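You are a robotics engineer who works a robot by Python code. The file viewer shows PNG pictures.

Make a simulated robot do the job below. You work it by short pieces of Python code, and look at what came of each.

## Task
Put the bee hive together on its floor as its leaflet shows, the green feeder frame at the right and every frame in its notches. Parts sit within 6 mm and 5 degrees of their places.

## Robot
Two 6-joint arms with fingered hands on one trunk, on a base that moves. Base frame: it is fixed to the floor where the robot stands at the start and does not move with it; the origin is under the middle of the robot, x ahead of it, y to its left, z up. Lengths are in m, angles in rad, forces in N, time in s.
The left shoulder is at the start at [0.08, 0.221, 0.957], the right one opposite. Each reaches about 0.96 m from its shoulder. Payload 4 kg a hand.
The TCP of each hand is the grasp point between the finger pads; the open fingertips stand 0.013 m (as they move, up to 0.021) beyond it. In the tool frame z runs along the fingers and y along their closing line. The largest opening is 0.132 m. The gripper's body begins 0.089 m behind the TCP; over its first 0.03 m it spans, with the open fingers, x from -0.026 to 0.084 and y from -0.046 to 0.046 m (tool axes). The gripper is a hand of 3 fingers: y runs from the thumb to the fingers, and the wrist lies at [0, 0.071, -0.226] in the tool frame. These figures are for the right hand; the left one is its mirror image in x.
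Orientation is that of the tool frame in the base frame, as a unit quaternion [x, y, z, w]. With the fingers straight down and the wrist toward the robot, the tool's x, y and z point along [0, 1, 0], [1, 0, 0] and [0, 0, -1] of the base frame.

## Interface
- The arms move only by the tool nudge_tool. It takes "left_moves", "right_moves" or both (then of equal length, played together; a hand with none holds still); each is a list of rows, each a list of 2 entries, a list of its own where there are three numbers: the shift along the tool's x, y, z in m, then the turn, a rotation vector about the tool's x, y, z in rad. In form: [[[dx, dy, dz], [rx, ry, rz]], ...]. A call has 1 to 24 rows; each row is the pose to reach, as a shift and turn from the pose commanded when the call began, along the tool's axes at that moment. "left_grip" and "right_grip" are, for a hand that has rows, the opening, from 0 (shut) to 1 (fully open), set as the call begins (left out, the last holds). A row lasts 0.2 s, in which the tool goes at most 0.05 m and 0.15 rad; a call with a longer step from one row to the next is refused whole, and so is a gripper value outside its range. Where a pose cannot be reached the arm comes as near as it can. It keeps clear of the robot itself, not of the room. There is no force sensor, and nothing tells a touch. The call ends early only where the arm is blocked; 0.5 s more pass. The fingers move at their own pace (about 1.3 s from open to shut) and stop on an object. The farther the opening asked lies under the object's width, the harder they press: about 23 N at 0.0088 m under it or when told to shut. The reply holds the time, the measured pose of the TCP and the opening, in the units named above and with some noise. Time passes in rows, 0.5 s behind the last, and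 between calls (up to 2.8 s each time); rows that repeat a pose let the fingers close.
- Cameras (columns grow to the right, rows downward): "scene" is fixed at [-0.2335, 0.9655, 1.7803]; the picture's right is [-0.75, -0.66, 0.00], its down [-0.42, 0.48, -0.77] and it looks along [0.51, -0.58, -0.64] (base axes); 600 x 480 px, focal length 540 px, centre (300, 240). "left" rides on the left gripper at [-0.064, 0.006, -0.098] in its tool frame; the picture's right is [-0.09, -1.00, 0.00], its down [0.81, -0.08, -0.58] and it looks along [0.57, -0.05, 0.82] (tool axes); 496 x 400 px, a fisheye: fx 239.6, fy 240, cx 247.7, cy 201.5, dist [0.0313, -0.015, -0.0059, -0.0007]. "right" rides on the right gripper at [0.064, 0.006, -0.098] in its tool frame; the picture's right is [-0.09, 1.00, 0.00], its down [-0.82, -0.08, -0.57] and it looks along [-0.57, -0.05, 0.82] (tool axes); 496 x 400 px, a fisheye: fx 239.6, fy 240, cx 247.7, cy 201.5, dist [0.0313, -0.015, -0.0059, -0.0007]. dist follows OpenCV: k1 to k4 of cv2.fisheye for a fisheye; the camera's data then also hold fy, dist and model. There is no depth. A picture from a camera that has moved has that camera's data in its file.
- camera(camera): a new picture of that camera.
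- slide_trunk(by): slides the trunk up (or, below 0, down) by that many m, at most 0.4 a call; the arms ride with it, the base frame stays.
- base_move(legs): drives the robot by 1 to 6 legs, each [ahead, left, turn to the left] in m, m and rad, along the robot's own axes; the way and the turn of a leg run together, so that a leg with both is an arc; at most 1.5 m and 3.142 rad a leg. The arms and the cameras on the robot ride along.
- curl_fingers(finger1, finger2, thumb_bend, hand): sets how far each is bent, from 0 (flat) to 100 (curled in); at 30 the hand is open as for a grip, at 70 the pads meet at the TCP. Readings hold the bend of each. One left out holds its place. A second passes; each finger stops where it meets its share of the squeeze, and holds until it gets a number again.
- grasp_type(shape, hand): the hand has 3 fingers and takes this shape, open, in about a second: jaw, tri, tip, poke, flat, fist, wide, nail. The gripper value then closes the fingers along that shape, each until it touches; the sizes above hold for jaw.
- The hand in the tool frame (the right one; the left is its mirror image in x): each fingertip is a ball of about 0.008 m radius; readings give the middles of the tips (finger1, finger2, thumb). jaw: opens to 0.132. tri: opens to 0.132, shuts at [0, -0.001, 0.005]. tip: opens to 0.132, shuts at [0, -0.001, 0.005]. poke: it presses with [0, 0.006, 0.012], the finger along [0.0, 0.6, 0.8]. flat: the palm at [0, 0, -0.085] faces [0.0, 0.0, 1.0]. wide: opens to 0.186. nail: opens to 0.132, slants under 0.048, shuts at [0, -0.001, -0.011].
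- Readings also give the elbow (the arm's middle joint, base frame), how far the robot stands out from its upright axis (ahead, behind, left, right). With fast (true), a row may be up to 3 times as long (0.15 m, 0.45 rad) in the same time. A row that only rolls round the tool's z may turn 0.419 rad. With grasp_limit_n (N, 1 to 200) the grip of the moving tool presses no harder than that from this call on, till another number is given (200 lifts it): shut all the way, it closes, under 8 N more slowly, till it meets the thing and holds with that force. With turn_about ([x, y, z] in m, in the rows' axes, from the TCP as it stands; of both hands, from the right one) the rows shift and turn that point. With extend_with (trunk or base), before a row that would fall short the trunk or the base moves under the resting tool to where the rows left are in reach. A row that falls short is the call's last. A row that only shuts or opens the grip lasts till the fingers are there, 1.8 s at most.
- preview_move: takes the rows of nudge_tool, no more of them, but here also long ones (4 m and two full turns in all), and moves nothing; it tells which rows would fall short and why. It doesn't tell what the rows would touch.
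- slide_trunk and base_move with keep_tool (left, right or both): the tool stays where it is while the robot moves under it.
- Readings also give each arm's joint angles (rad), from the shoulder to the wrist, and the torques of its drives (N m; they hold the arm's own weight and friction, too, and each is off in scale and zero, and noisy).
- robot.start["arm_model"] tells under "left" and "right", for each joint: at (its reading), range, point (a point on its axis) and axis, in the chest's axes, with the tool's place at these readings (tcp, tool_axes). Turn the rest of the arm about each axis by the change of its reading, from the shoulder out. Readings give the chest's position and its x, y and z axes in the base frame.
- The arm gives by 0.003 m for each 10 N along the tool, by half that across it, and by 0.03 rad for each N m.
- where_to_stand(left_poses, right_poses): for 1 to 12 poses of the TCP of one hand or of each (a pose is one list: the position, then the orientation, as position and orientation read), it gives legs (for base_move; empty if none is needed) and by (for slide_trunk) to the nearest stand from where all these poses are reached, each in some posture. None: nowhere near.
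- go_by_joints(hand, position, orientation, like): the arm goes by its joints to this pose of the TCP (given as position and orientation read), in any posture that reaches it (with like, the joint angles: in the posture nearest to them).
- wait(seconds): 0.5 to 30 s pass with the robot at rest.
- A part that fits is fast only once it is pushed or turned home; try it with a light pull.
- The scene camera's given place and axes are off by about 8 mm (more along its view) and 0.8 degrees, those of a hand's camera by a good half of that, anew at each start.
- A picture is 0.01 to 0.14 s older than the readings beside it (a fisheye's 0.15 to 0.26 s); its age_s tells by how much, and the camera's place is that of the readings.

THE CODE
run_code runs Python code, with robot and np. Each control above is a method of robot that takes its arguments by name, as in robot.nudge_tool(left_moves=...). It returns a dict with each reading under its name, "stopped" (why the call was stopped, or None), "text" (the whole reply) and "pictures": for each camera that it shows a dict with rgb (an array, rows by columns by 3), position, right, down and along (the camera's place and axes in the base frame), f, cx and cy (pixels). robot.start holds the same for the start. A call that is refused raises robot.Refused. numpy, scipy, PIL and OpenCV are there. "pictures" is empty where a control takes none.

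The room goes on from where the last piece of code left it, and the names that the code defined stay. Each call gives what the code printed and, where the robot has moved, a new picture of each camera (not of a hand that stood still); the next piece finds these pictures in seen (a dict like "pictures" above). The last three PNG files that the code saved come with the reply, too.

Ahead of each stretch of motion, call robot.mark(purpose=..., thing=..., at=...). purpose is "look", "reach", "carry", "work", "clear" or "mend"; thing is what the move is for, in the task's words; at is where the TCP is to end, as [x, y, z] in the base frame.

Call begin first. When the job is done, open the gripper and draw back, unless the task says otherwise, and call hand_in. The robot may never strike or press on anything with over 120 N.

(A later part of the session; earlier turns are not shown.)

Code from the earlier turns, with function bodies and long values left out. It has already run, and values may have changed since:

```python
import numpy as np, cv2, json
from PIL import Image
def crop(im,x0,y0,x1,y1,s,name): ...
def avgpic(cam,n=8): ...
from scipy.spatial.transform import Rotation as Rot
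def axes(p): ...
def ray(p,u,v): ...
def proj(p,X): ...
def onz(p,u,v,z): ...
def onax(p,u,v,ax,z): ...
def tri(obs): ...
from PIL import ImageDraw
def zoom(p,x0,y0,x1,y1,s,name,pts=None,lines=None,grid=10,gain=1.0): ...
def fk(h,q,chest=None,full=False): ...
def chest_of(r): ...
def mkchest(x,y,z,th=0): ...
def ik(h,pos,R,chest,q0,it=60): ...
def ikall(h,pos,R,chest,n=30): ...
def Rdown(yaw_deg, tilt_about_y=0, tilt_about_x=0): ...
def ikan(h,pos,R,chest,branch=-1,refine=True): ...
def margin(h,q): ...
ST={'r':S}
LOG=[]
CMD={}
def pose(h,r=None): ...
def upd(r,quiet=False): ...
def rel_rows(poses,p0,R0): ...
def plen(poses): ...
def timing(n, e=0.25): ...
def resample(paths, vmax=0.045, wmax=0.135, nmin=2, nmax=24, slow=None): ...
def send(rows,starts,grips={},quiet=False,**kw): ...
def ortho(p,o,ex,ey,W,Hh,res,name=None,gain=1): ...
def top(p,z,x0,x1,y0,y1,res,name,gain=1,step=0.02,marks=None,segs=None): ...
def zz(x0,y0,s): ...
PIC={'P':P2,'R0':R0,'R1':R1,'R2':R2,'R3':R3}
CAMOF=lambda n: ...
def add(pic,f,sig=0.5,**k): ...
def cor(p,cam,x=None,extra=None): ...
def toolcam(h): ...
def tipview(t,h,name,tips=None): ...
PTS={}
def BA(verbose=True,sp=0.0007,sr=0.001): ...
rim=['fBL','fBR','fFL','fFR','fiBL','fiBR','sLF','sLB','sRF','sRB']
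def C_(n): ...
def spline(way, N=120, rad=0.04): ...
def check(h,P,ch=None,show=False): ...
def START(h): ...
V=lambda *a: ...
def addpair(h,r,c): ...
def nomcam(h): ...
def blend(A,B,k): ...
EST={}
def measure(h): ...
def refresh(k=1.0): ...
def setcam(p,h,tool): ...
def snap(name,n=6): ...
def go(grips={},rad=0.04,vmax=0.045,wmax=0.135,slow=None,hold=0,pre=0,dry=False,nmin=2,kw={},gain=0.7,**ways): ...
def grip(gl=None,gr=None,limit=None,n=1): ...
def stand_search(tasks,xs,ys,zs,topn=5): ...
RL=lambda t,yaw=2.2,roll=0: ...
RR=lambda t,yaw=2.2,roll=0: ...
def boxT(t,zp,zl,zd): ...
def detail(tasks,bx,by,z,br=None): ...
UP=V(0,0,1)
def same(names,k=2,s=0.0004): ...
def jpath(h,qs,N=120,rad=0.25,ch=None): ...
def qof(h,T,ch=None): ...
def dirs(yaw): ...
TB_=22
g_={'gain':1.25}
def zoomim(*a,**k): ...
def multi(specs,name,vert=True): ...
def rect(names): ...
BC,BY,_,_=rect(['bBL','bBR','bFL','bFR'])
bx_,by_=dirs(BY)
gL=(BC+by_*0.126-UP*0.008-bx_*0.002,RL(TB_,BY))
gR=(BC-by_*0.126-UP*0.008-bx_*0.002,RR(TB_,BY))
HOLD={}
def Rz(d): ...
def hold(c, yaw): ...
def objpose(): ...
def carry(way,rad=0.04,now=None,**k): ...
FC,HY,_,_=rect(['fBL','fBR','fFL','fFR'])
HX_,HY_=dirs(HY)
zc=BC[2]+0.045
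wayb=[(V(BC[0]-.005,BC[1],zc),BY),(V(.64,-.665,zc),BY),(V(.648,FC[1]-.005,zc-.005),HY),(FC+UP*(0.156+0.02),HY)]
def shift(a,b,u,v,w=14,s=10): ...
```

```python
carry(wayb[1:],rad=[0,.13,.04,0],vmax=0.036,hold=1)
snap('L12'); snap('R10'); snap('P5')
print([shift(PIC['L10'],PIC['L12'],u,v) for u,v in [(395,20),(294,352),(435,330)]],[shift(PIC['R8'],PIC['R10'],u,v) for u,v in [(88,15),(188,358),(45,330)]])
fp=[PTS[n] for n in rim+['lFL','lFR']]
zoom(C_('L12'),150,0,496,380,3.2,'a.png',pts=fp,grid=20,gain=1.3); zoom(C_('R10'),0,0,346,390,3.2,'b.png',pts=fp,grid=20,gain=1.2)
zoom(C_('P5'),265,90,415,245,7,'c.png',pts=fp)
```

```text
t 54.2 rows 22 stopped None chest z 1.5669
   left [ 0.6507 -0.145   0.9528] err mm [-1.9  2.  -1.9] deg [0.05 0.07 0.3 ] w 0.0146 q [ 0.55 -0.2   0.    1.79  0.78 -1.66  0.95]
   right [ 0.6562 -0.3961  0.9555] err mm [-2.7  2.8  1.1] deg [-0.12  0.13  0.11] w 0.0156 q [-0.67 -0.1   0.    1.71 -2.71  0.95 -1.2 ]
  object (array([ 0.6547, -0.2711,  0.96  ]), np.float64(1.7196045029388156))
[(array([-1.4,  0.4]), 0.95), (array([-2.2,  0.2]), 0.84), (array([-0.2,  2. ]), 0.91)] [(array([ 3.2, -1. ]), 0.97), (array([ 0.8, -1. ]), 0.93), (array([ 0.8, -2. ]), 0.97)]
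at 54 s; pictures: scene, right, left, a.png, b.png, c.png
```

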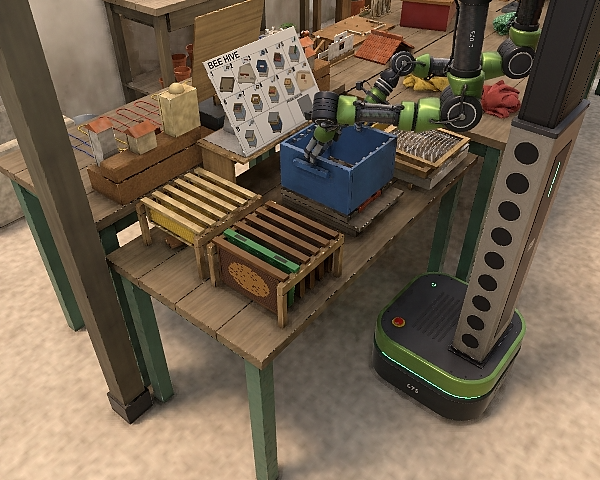

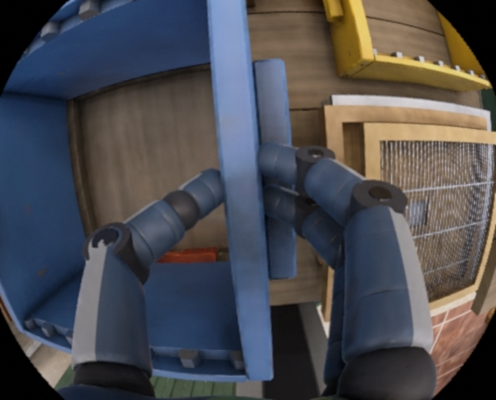

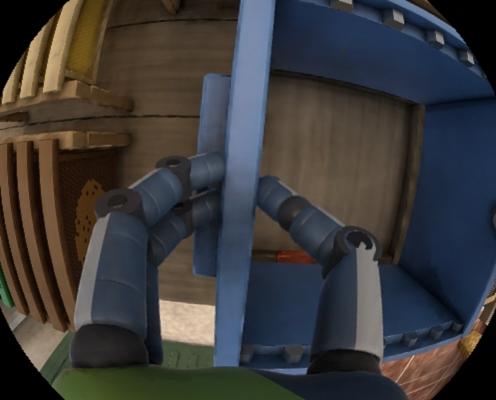

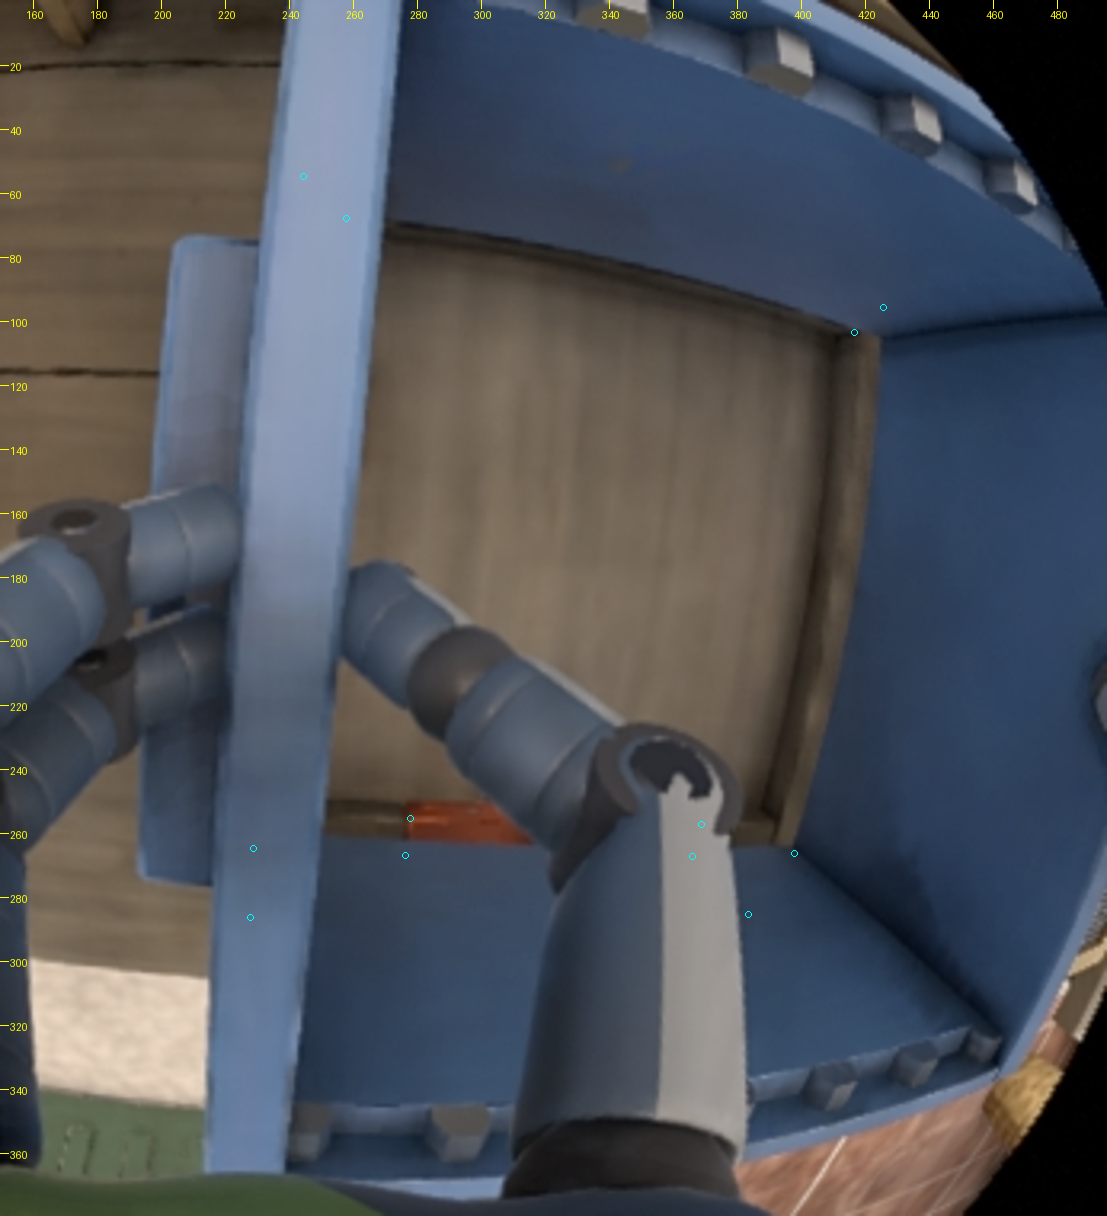

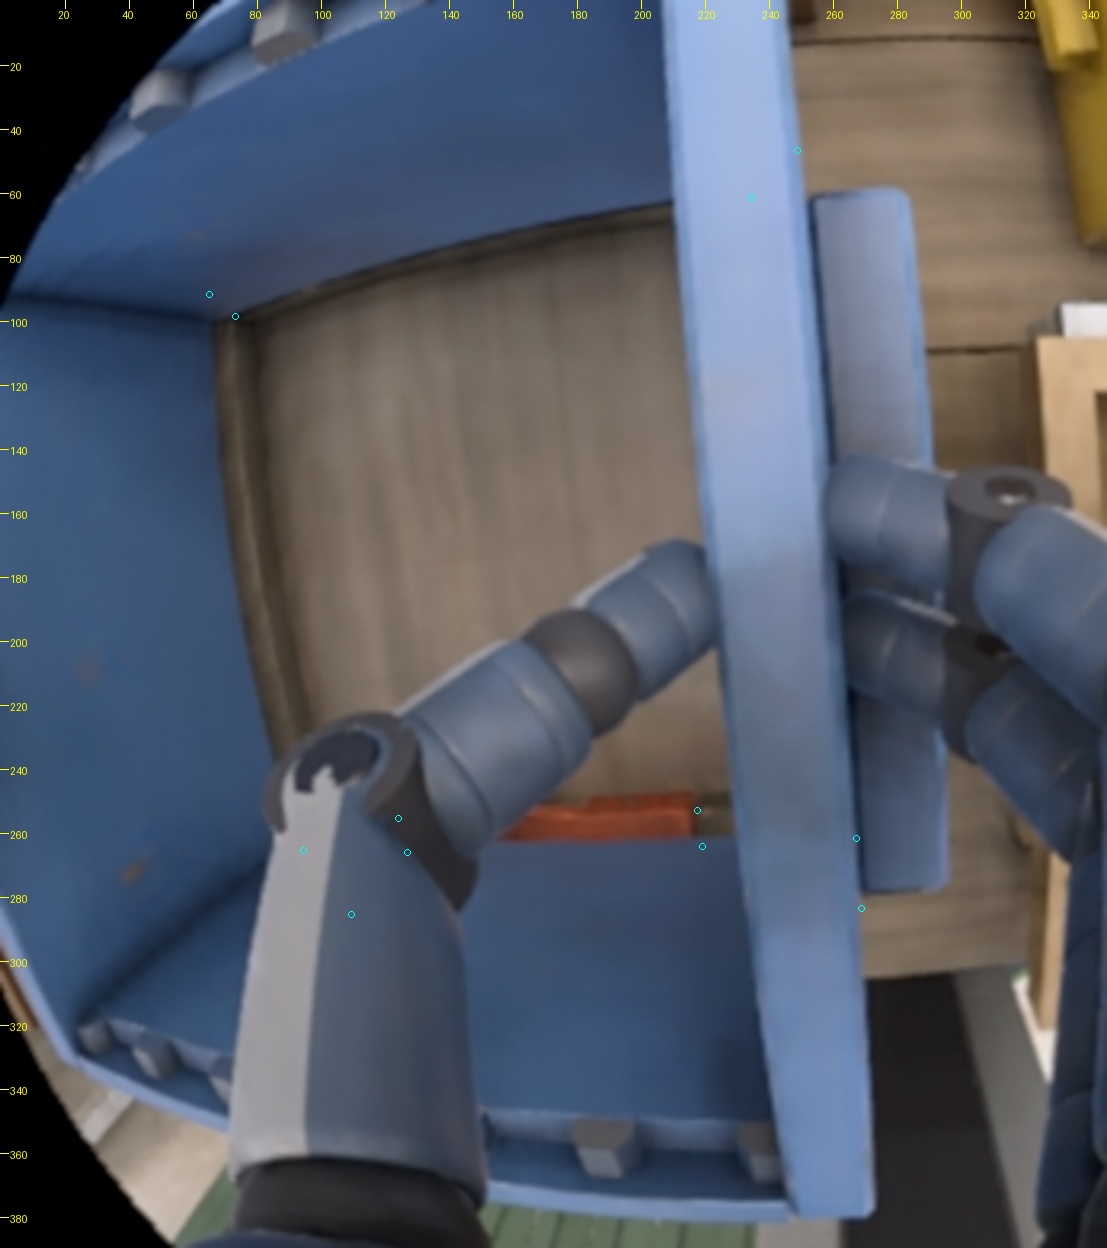

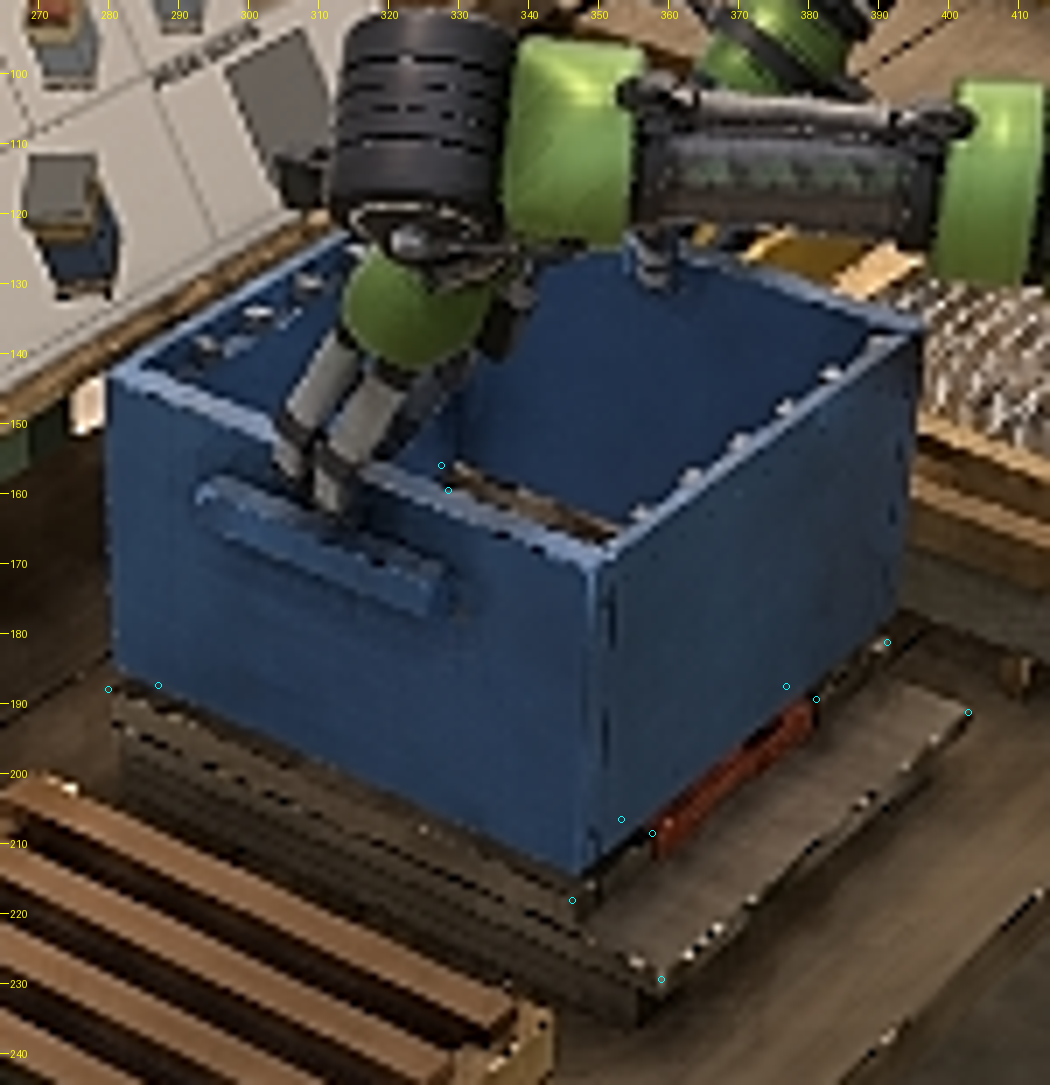

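```python
Mh=np.array([HX_,HY_,UP]); H_=lambda X:Mh@(np.asarray(X)-FC)
f=zz(150,0,3.2)
for a,b in [(880,336),(795,845),(390,221),(620,264),(330,838),(520,843),(868,560)]: print('L',H_(onz(C_('L12'),*f(a,b),.803)))
f=zz(0,0,3.2)
for a,b in [(213,320),(670,201),(450,243),(520,841),(730,836),(222,520),(268,740)]: print('R',H_(onz(C_('R10'),*f(a,b),.803)))
print(H_(objpose()[0]))
```

```text
L [ 0.1139 -0.1158  0.0191]
L [-0.1205 -0.1161  0.0191]
L [0.1138 0.1034 0.0191]
L [0.1122 0.0159 0.0191]
L [-0.1183  0.105   0.0191]
L [-0.1175  0.0269  0.0191]
L [ 0.0148 -0.1208  0.0191]
R [0.1147 0.1152 0.0191]
R [ 0.1133 -0.0894  0.0191]
R [ 0.1142 -0.0056  0.0191]
R [-0.1194  0.0007  0.0191]
R [-0.1206 -0.0862  0.0191]
R [0.0277 0.1197 0.0191]
R [-0.0706  0.1186  0.0191]
[-0.0019  0.0026  0.1761]
at 54 s; pictures: none, as the robot has not moved
```

```python
c0,y0=objpose(); tgt=c0+HX_*0.0028-HY_*0.0012
carry([(tgt-UP*0.010,y0+0.2),(tgt-UP*0.0235,y0+0.2)],vmax=0.008,rad=0.005,gain=0.0)
snap('L13'); snap('R11')
print(ST['r']['left_joint torques'],ST['r']['right_joint torques'],LOG[-2]['left_joint torques'],LOG[-2]['right_joint torques'])
multi([(C_('L13'),240,50,450,280,3,dict(gain=1.6)),(C_('R11'),40,50,250,280,3,dict(gain=1.6))],'a.png',False)
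```

```text
t 55.3 rows 4 stopped None chest z 1.5666
   left [ 0.6531 -0.1471  0.9398] err mm [-0.5 -0.3  9.9] deg [ 0.13 -0.7  -0.13] w 0.0146 q [ 0.55 -0.18  0.    1.74  0.78 -1.62  0.92]
   right [ 0.6598 -0.3981  0.9394] err mm [ 0.3 -0.9  7.5] deg [ 0.29 -0.43 -0.2 ] w 0.0164 q [-0.65 -0.09  0.    1.64 -2.68  0.9  -1.25]
  object (array([ 0.6576, -0.2732,  0.9457]), np.float64(1.967146688348918))
[-6.01, 1.12, 0.24, 0.18, 0.52, -0.96, -0.11] [-3.05, 6.92, -0.12, 5.98, 1.23, 0.08, 0.55] [-6.72, 10.41, 0.03, 9.83, 2.76, -0.7, -0.56] [-2.62, 15.26, -0.27, 10.5, 1.02, -1.85, -0.33]
at 55 s; pictures: scene, right, left, a.png
```

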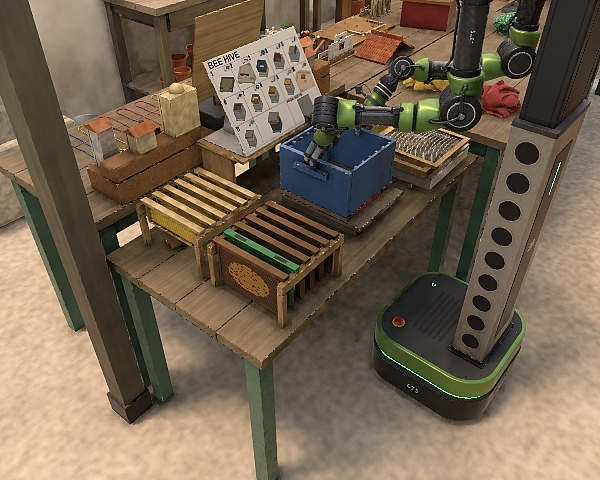

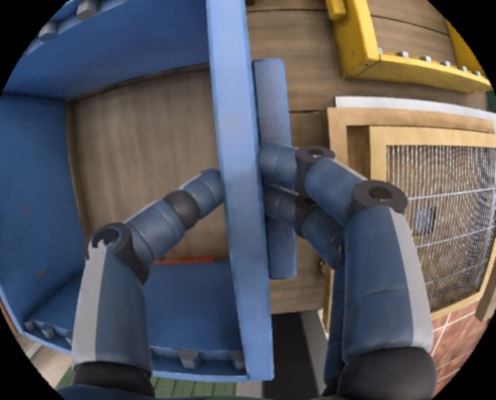

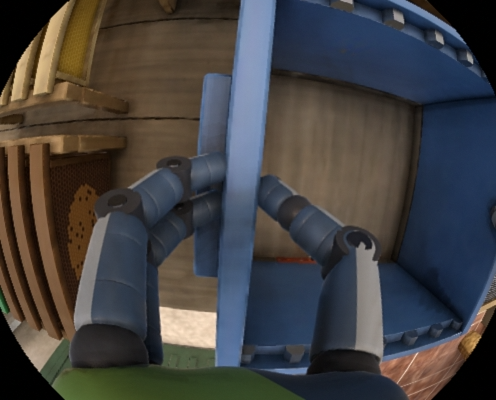

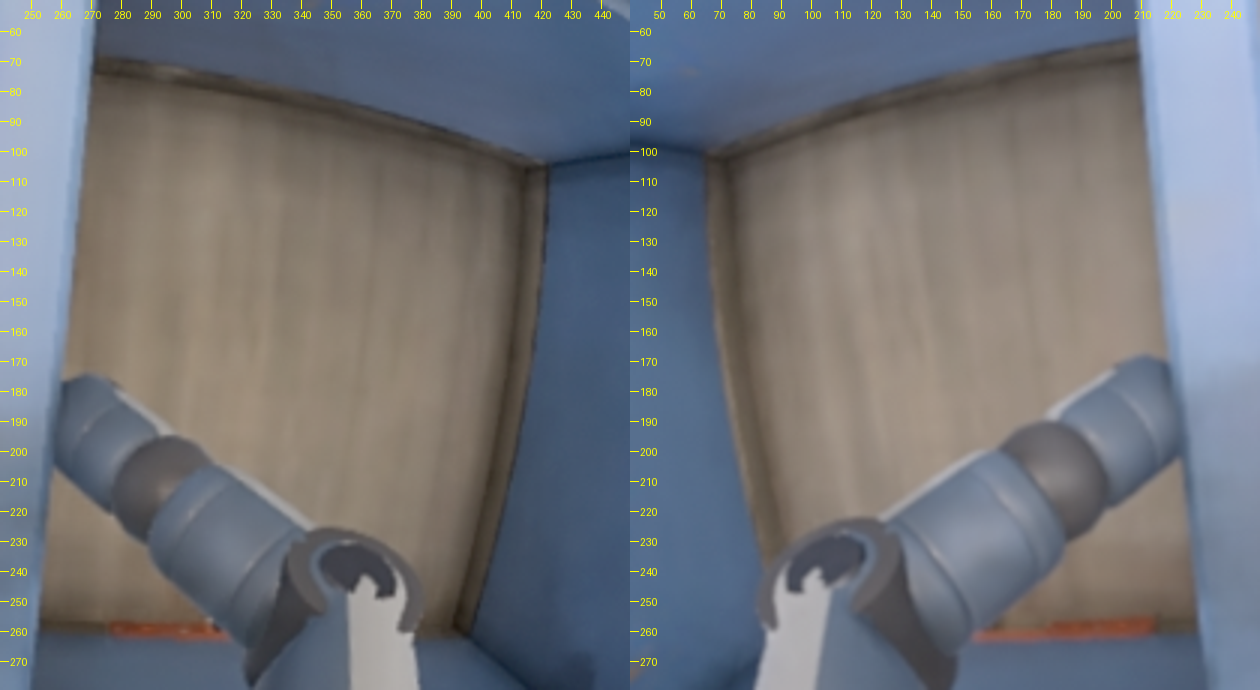

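```python
BLUE=objpose(); print(BLUE)
robot.mark(purpose='clear',thing='blue brood box',at=(CMD['left'][0]+UP*.08).tolist())
xs=np.arange(-.05,.31,.025); zs=np.arange(1.42,1.585,.02)
SLOT=[0.0942,0.0565,0.0188,-0.0188,-0.0565,-0.0942]
for t,ro in ((0,0),(5,0),(0,6),(0,-6),(5,-6),(5,6)):
    T=[('right',V(.543,y,z),RR(t,2,ro)) for y in (.044,.176) for z in (.882,1.0)]+[('right',V(.657,y,z),RR(t,2,ro)) for y in (-.2165,-.3295) for z in (.943,1.105)]
    print('R',t,ro,RR(t,2,ro)[:,2],stand_search(T,xs,np.arange(-.3,.11,.025),zs,3))
for t in (0,5):
    T=[('left',V(.543,y,z),RL(t)) for y in (.264,.22) for z in (.882,1.0)]+[('left',V(.657,y,z),RL(t)) for y in (-.179,-.367) for z in (.953,1.105)]
    print('L both',t,stand_search(T,xs,np.arange(-.1,.21,.025),zs,3))
    T=[('left',V(.543,y,z),RL(t)) for y in (.264,) for z in (.882,1.0)]+[('left',V(.657,y,z),RL(t)) for y in (-.179,) for z in (.953,1.105)]
    print('L B1',t,stand_search(T,xs,np.arange(-.1,.21,.025),zs,3))
    T=[('left',V(.543,y,z),RL(t)) for y in (.22,) for z in (.882,1.0)]+[('left',V(.657,y,z),RL(t)) for y in (-.367,) for z in (.953,1.105)]
    print('L G',t,stand_search(T,xs,np.arange(-.1,.21,.025),zs,3))
```

```text
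(array([ 0.6576, -0.2732,  0.9457]), np.float64(1.967146688348918))
R 0 0 [ 0.  0. -1.] [(0.01, 0.03, 0.0, 1.56), (0.0, 0.3, -0.17, 1.58), (-0.0, 0.28, -0.17, 1.58)]
R 5 0 [ 0.0871  0.003  -0.9962] [(0.06, 0.03, 0.03, 1.58), (0.06, -0.03, 0.0, 1.52), (0.05, 0.05, -0.02, 1.58)]
R 0 6 [-0.0036  0.1045 -0.9945] [(0.06, 0.3, -0.2, 1.56), (0.06, 0.28, -0.2, 1.56), (0.04, 0.3, -0.17, 1.58)]
R 0 -6 [ 0.0036 -0.1045 -0.9945] [(0.01, 0.0, 0.03, 1.54), (-0.0, 0.05, 0.03, 1.58), (-0.0, 0.03, 0.05, 1.56)]
R 5 -6 [ 0.0903 -0.1014 -0.9907] [(0.08, 0.03, 0.03, 1.58), (0.07, 0.03, 0.05, 1.58), (0.06, 0.03, 0.08, 1.58)]
R 5 6 [ 0.083   0.1075 -0.9907] [(0.07, 0.23, -0.17, 1.56), (0.07, 0.2, -0.15, 1.58), (0.06, 0.25, -0.17, 1.58)]
L both 0 [(0.01, 0.3, -0.0, 1.58), (-0.0, 0.3, 0.02, 1.54), (-0.01, 0.3, 0.07, 1.46)]
L B1 0 [(0.36, 0.3, 0.1, 1.58), (0.35, 0.28, 0.1, 1.58), (0.33, 0.3, 0.12, 1.58)]
L G 0 [(0.11, 0.3, 0.02, 1.52), (0.11, 0.3, -0.0, 1.56), (0.09, 0.3, 0.05, 1.5)]
L both 5 [(0.06, 0.3, 0.05, 1.52), (0.06, 0.3, 0.05, 1.5), (0.06, 0.28, 0.05, 1.5)]
L B1 5 [(0.37, 0.28, 0.1, 1.58), (0.35, 0.25, 0.1, 1.56), (0.34, 0.3, 0.07, 1.58)]
L G 5 [(0.17, 0.3, 0.02, 1.52), (0.17, 0.3, -0.0, 1.56), (0.14, 0.3, 0.02, 1.54)]
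at 55 s; pictures: none, as the robot has not moved
```

```python
for t,ro in ((8,6),(10,6),(12,6),(8,9)):
    T=[('right',V(.543,y,z),RR(t,2,ro)) for y in (.044,.176) for z in (.882,1.04)]+[('right',V(.657,y,z),RR(t,2,ro)) for y in (-.2165,-.3295) for z in (.943,1.105)]
    print('R',t,ro,stand_search(T,np.arange(.1,.31,.025),np.arange(-.3,-.05,.02),zs,4))
T=[('right',V(.543,y,z),RR(10,2,6)) for y in (.044,.176) for z in (.882,1.04)]+[('right',V(.657,y,z),RR(10,2,6)) for y in (-.2165,-.3295) for z in (.943,1.105)]
detail(T,.2,-.15,1.567)
print('leg',onz(C_('P'),256,400,.45),onax(C_('P'),251,420,0,.41),onax(C_('P'),251,420,0,.45),onax(C_('P'),264,420,0,.40))
qp=np.array([1.1,.25,0,1.5,.6,-1.3,1.4]); print(fk('left',qp,mkchest(.2,-.15,1.567),True)[0::2])
```

```text
R 8 6 [(0.09, 0.17, -0.14, 1.58), (0.08, 0.17, -0.16, 1.56), (0.08, 0.15, -0.12, 1.58), (0.07, 0.2, -0.14, 1.58)]
R 10 6 [(0.1, 0.15, -0.12, 1.58), (0.09, 0.15, -0.14, 1.56), (0.09, 0.12, -0.1, 1.58), (0.08, 0.17, -0.12, 1.58)]
R 12 6 [(0.11, 0.12, -0.1, 1.58), (0.1, 0.12, -0.12, 1.56), (0.1, 0.1, -0.08, 1.58), (0.1, 0.1, -0.14, 1.54)]
R 8 9 [(0.09, 0.2, -0.16, 1.58), (0.09, 0.2, -0.18, 1.56), (0.09, 0.17, -0.14, 1.58), (0.09, 0.17, -0.16, 1.56)]
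   right [0.543 0.044 0.882] (array([-0.95,  0.07,  0.  ,  1.31, -2.58,  0.71, -1.04]), np.float64(0.29), array([ 0.32, -0.32,  1.2 ]))
   right [0.543 0.044 1.04 ] (array([-0.95,  0.05,  0.  ,  1.81, -2.75,  1.13, -0.77]), np.float64(0.12), array([ 0.31, -0.33,  1.19]))
   right [0.543 0.176 0.882] (array([-1.1 ,  0.45,  0.  ,  0.77, -2.6 ,  0.5 , -0.97]), np.float64(0.27), array([ 0.37, -0.19,  1.25]))
   right [0.543 0.176 1.04 ] (array([-1.1 ,  0.35,  0.  ,  1.4 , -2.84,  0.98, -0.65]), np.float64(0.02), array([ 0.35, -0.23,  1.23]))
   right [ 0.657  -0.2165  0.943 ] (array([-0.17, -0.08,  0.  ,  1.66, -2.35,  1.36, -1.59]), np.float64(0.52), array([ 0.29, -0.37,  1.19]))
   right [ 0.657  -0.2165  1.105 ] (array([-0.17, -0.02,  0.  ,  2.08, -2.36,  1.7 , -1.26]), np.float64(0.31), array([ 0.31, -0.37,  1.19]))
   right [ 0.657  -0.3295  0.943 ] (array([ 0.15, -0.09,  0.  ,  1.67, -2.32,  1.59, -1.82]), np.float64(0.41), array([ 0.28, -0.37,  1.19]))
   right [ 0.657  -0.3295  1.105 ] (array([ 0.15, -0.02,  0.  ,  2.08, -2.25,  1.91, -1.45]), np.float64(0.1), array([ 0.31, -0.38,  1.19]))
leg [0.4427 0.3623 0.45  ] [0.41   0.4166 0.4461] [0.45   0.3821 0.3637] [0.4    0.3762 0.4079]
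(array([0.5818, 0.5719, 1.0347]), array([[0.2769, 0.0696, 1.6712],
       [0.2772, 0.0697, 1.5676],
       [0.2902, 0.0947, 1.4587],
       [0.337 , 0.1856, 1.214 ],
       [0.389 , 0.2876, 1.1964],
       [0.4927, 0.4915, 1.2384],
       [0.5397, 0.4996, 1.1871]]))
at 55 s; pictures: none, as the robot has not moved
```

```python
go(left=[(CMD['left'][0]+UP*.008,CMD['left'][1])],right=[(CMD['right'][0]+UP*.006,CMD['right'][1])],grips={'left':.24,'right':.24},hold=1,gain=1.0)
snap('L14'); snap('R12')
base=np.array(ST['r']['robot x, y, heading']); mv=V(.15-base[0],-.12-base[1],0)
RF=RR(10,2,6)
qp=np.array([.85,.15,0,1.62,.65,-1.35,1.35]); Tp=fk('left',qp,chest_of(ST['r'])); print(Tp[0])
wl=[(CMD['left'][0]+UP*.07,CMD['left'][1]),Tp]; wr=[(CMD['right'][0]+UP*.07,CMD['right'][1]),(V(.543,.044,1.005)-mv,RF)]
def jointways(**ways):
    # same timing for both hands: each way gets equal share of the path per segment
    return ways
go(left=wl,right=wr,dry=2,rad=0.03);
```

```text
t 56.7 rows 3 stopped None chest z 1.5673
   left [ 0.6545 -0.148   0.9387] err mm [ 0.9 -1.3  0.8] deg [-0.15 -0.15 -0.24] w 0.0327 q [ 0.54 -0.18  0.    1.74  0.78 -1.62  0.93]
   right [ 0.6601 -0.3984  0.9392] err mm [ 0.6 -1.3  1.2] deg [ 0.13 -0.06 -0.19] w 0.0347 q [-0.65 -0.09  0.    1.65 -2.68  0.91 -1.25]
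[0.7011 0.1331 1.0322]
    [ 0.6545 -0.148   0.9598] [ 0.54 -0.18  0.    1.79  0.78 -1.67  0.97] [ 0.274 -0.257  1.192]
    [ 0.6553 -0.1429  0.9988] [ 0.55 -0.18  0.    1.9   0.79 -1.74  1.05] [ 0.275 -0.257  1.192]
    [ 0.662  -0.1028  1.0124] [ 0.62 -0.14  0.    1.91  0.78 -1.73  1.1 ] [ 0.287 -0.251  1.191]
    [ 0.6693 -0.0588  1.0161] [ 0.69 -0.1   0.    1.88  0.77 -1.68  1.13] [ 0.3   -0.242  1.191]
    [ 0.6766 -0.0149  1.0198] [ 0.74 -0.05  0.    1.84  0.75 -1.62  1.17] [ 0.313 -0.229  1.191]
    [0.6839 0.0291 1.0235] [ 0.78  0.    0.    1.79  0.73 -1.55  1.22] [ 0.327 -0.214  1.193]
    [0.6912 0.073  1.0272] [ 0.82  0.06  0.    1.72  0.7  -1.47  1.27] [ 0.341 -0.197  1.196]
    [0.6977 0.1124 1.0305] [ 0.84  0.12  0.    1.66  0.67 -1.39  1.32] [ 0.354 -0.18   1.2  ]
    [0.7011 0.1331 1.0322] [ 0.85  0.15  0.    1.62  0.65 -1.35  1.35] [ 0.361 -0.171  1.203]
 check left min margin 0.27 at 1/9 lowest elbow [ 0.2996 -0.2416  1.1909]
    [ 0.6601 -0.3984  0.9499] [-0.65 -0.08  0.    1.67 -2.68  0.94 -1.24] [ 0.306 -0.679  1.191]
    [ 0.6601 -0.3984  0.9722] [-0.65 -0.09  0.    1.74 -2.7   0.99 -1.2 ] [ 0.305 -0.68   1.19 ]
    [ 0.6588 -0.3956  0.9951] [-0.65 -0.08  0.    1.81 -2.72  1.06 -1.16] [ 0.306 -0.679  1.191]
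    [ 0.6541 -0.3851  1.0059] [-0.67 -0.07  0.    1.82 -2.72  1.09 -1.12] [ 0.311 -0.675  1.191]
    [ 0.646  -0.3668  1.0079] [-0.7  -0.04  0.    1.81 -2.7   1.1  -1.08] [ 0.318 -0.669  1.191]
    [ 0.6368 -0.346   1.007 ] [-0.73 -0.01  0.    1.78 -2.69  1.1  -1.04] [ 0.325 -0.661  1.192]
    [ 0.6275 -0.3252  1.0062] [-0.76  0.02  0.    1.74 -2.66  1.1  -1.  ] [ 0.333 -0.652  1.193]
    [ 0.6193 -0.3066  1.0054] [-0.79  0.04  0.    1.71 -2.64  1.1  -0.97] [ 0.339 -0.644  1.195]
    [ 0.6149 -0.2968  1.005 ] [-0.8   0.06  0.    1.69 -2.63  1.09 -0.96] [ 0.343 -0.64   1.195]
 check right min margin 0.14 at 2/9 lowest elbow [ 0.3051 -0.68    1.1905]
rows 9 every row is in reach
at 57 s; pictures: scene, right, left
```

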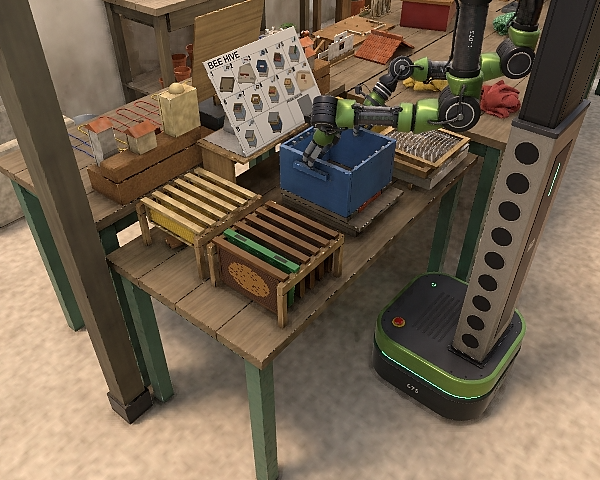

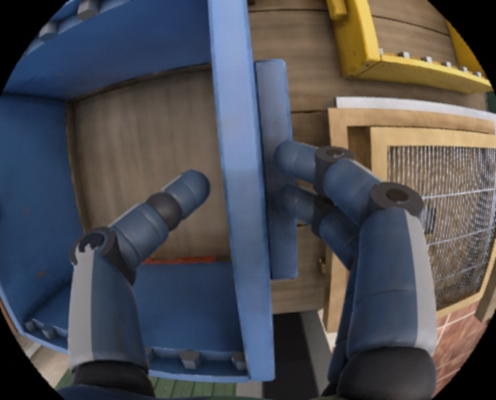

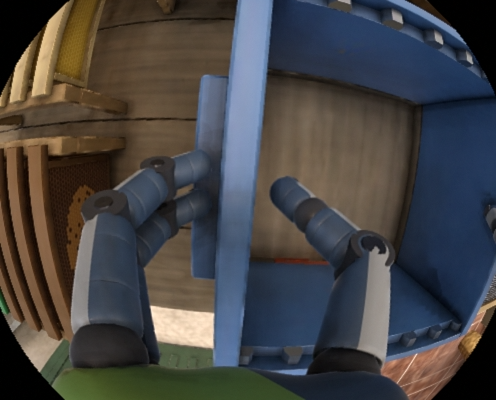

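```python
go(left=wl,right=wr,rad=0.03,grips={'right':0.215})
snap('R13'); snap('L15'); snap('P6')
robot.mark(purpose='reach',thing='brown frame',at=[.543,.044,.882])
r=upd(robot.base_move(legs=[[float(mv[0]),float(mv[1]),0.0]]))
refresh(1.0); snap('R14'); snap('P7')
zoom(C_('R13'),0,0,496,400,2.7,'a.png',grid=20,gain=1.1); zoom(C_('R14'),0,0,496,400,2.7,'b.png',grid=20,gain=1.2)
```

```text
t 59.9 rows 9 stopped None chest z 1.5672
   left [0.6999 0.1334 1.0286] err mm [-1.2  0.3 -3.7] deg [-0.34  0.02  0.09] w 0.0317 q [ 0.86  0.14  0.    1.63  0.66 -1.35  1.35]
   right [ 0.6144 -0.2982  1.0039] err mm [-0.5 -1.4 -1.1] deg [-0.07 -0.22  0.02] w 0.0282 q [-0.8   0.04  0.    1.7  -2.64  1.09 -0.96]
t 63.3 stopped None base [0.1476, -0.1262, 0.007] chest [0.1501, -0.1244, 1.5666]
  left [0.6256 0.4689 1.0285] y [-0.748  0.66   0.073] z [ 0.272  0.405 -0.873] w 0.0317 q [ 0.85  0.14  0.    1.63  0.66 -1.35  1.35]
  right [0.5411 0.0369 1.0018] y [ 0.055 -0.993 -0.101] z [ 0.171  0.109 -0.979] w 0.0282 q [-0.8   0.04  0.    1.7  -2.63  1.09 -0.96]
at 63 s; pictures: scene, right, left, a.png, b.png
```

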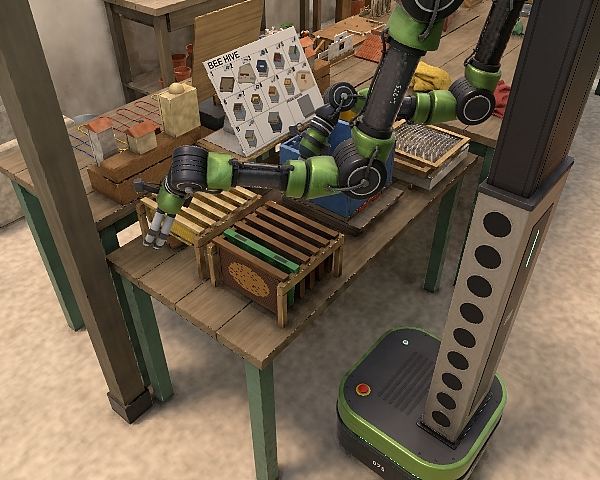

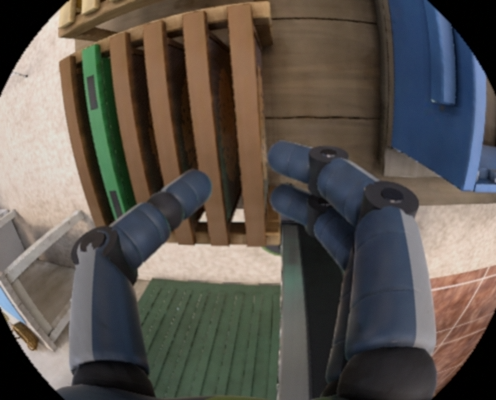

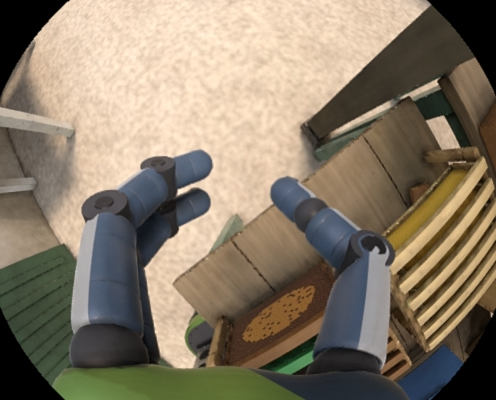

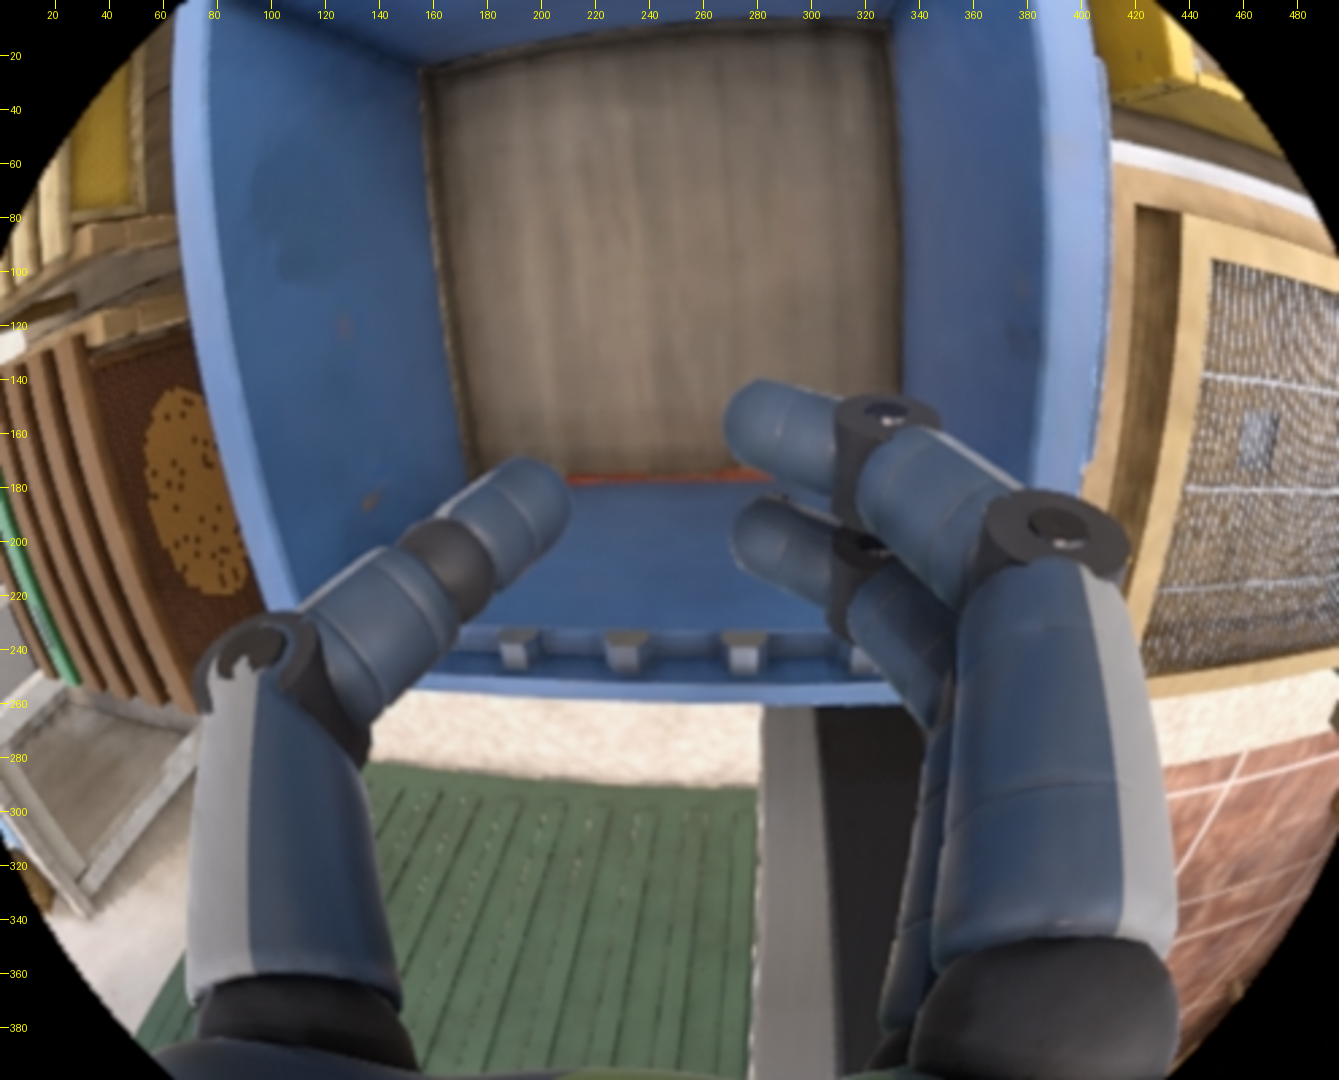

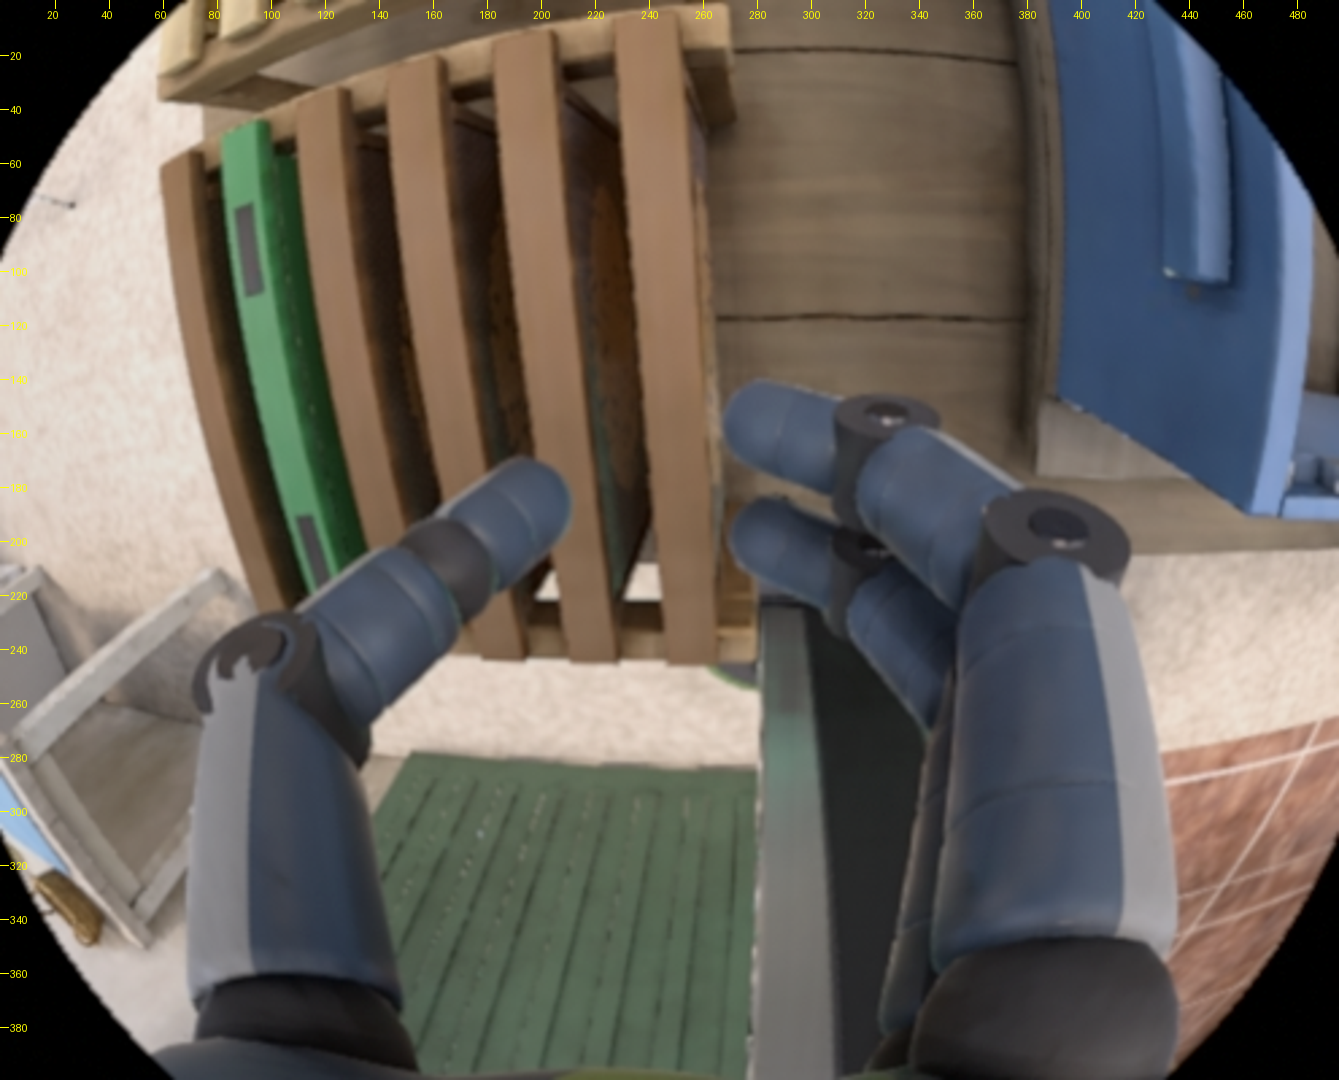

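```python
W_=lambda u,v,z:FC*[1,1,0]+HX_*u+HY_*v+UP*z
def H_(X): X=np.asarray(X); d=X-FC; return np.array([d@HX_,d@HY_,X[2]])
def htop(p,z,u0,u1,v0,v1,res,gain=1,step=0.01,segs=(),lab=2):
    im=ortho(p,W_(u1,v1,z),-HY_,-HX_,v1-v0,u1-u0,res,None,gain); I=Image.fromarray(im); D=ImageDraw.Draw(I)
    f=lambda u,v:((v1-v)/res+.5,(u1-u)/res+.5)
    us=np.arange(np.ceil(u0/step),u1/step)*step; vs=np.arange(np.ceil(v0/step),v1/step)*step
    for u in us:
        if round(u/step)%lab==0: D.text((2,f(u,0)[1]-5),'%d'%round(u*1000),fill='yellow')
        for v in vs: a,b=f(u,v); D.point([(a,b),(a-1,b),(a,b-1),(a+1,b),(a,b+1)],fill='yellow')
    for v in vs:
        if round(v/step)%lab==0: D.text((f(0,v)[0]-8,2),'%d'%round(v*1000),fill='yellow')
    for A,B in segs: D.line([f(*A),f(*B)],fill='cyan')
    return np.array(I)
def save(ims,name,vert=False):
    if vert:
        W=max(i.shape[1] for i in ims); out=np.vstack([np.pad(i,((0,4),(0,W-i.shape[1]),(0,0))) for i in ims])
    else:
        Hh=max(i.shape[0] for i in ims); out=np.hstack([np.pad(i,((0,Hh-i.shape[0]),(0,4),(0,0))) for i in ims])
    Image.fromarray(out).save(name)
save([htop(C_('R14'),.8815,-.26,.04,.28,.57,.00025,1.3)],'a.png')
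save([htop(C_('R13'),.9402,-.15,-.09,-.08,.08,.000125,1.3,step=.005),htop(C_('R13'),.9455,-.15,.06,-.15,.15,.00025,1.2)],'b.png',True)
print('green patch',tri([(C_('R14'),*zz(0,0,2.7)(246,298)),(C_('L1'),*zz(50,40,5.5)(226,386))]),tri([(C_('R14'),*zz(0,0,2.7)(269,120)),(C_('L1'),*zz(50,40,5.5)(272,765))]))
```

```text
green patch (array([0.5888, 0.2262, 0.8819]), [array([-0. , -0.1]), array([-0. , -0.1])]) (array([0.6659, 0.21  , 0.8776]), [array([-1. , -1.5]), array([-0.5, -2.1])])
at 63 s; pictures: a.png, b.png
```

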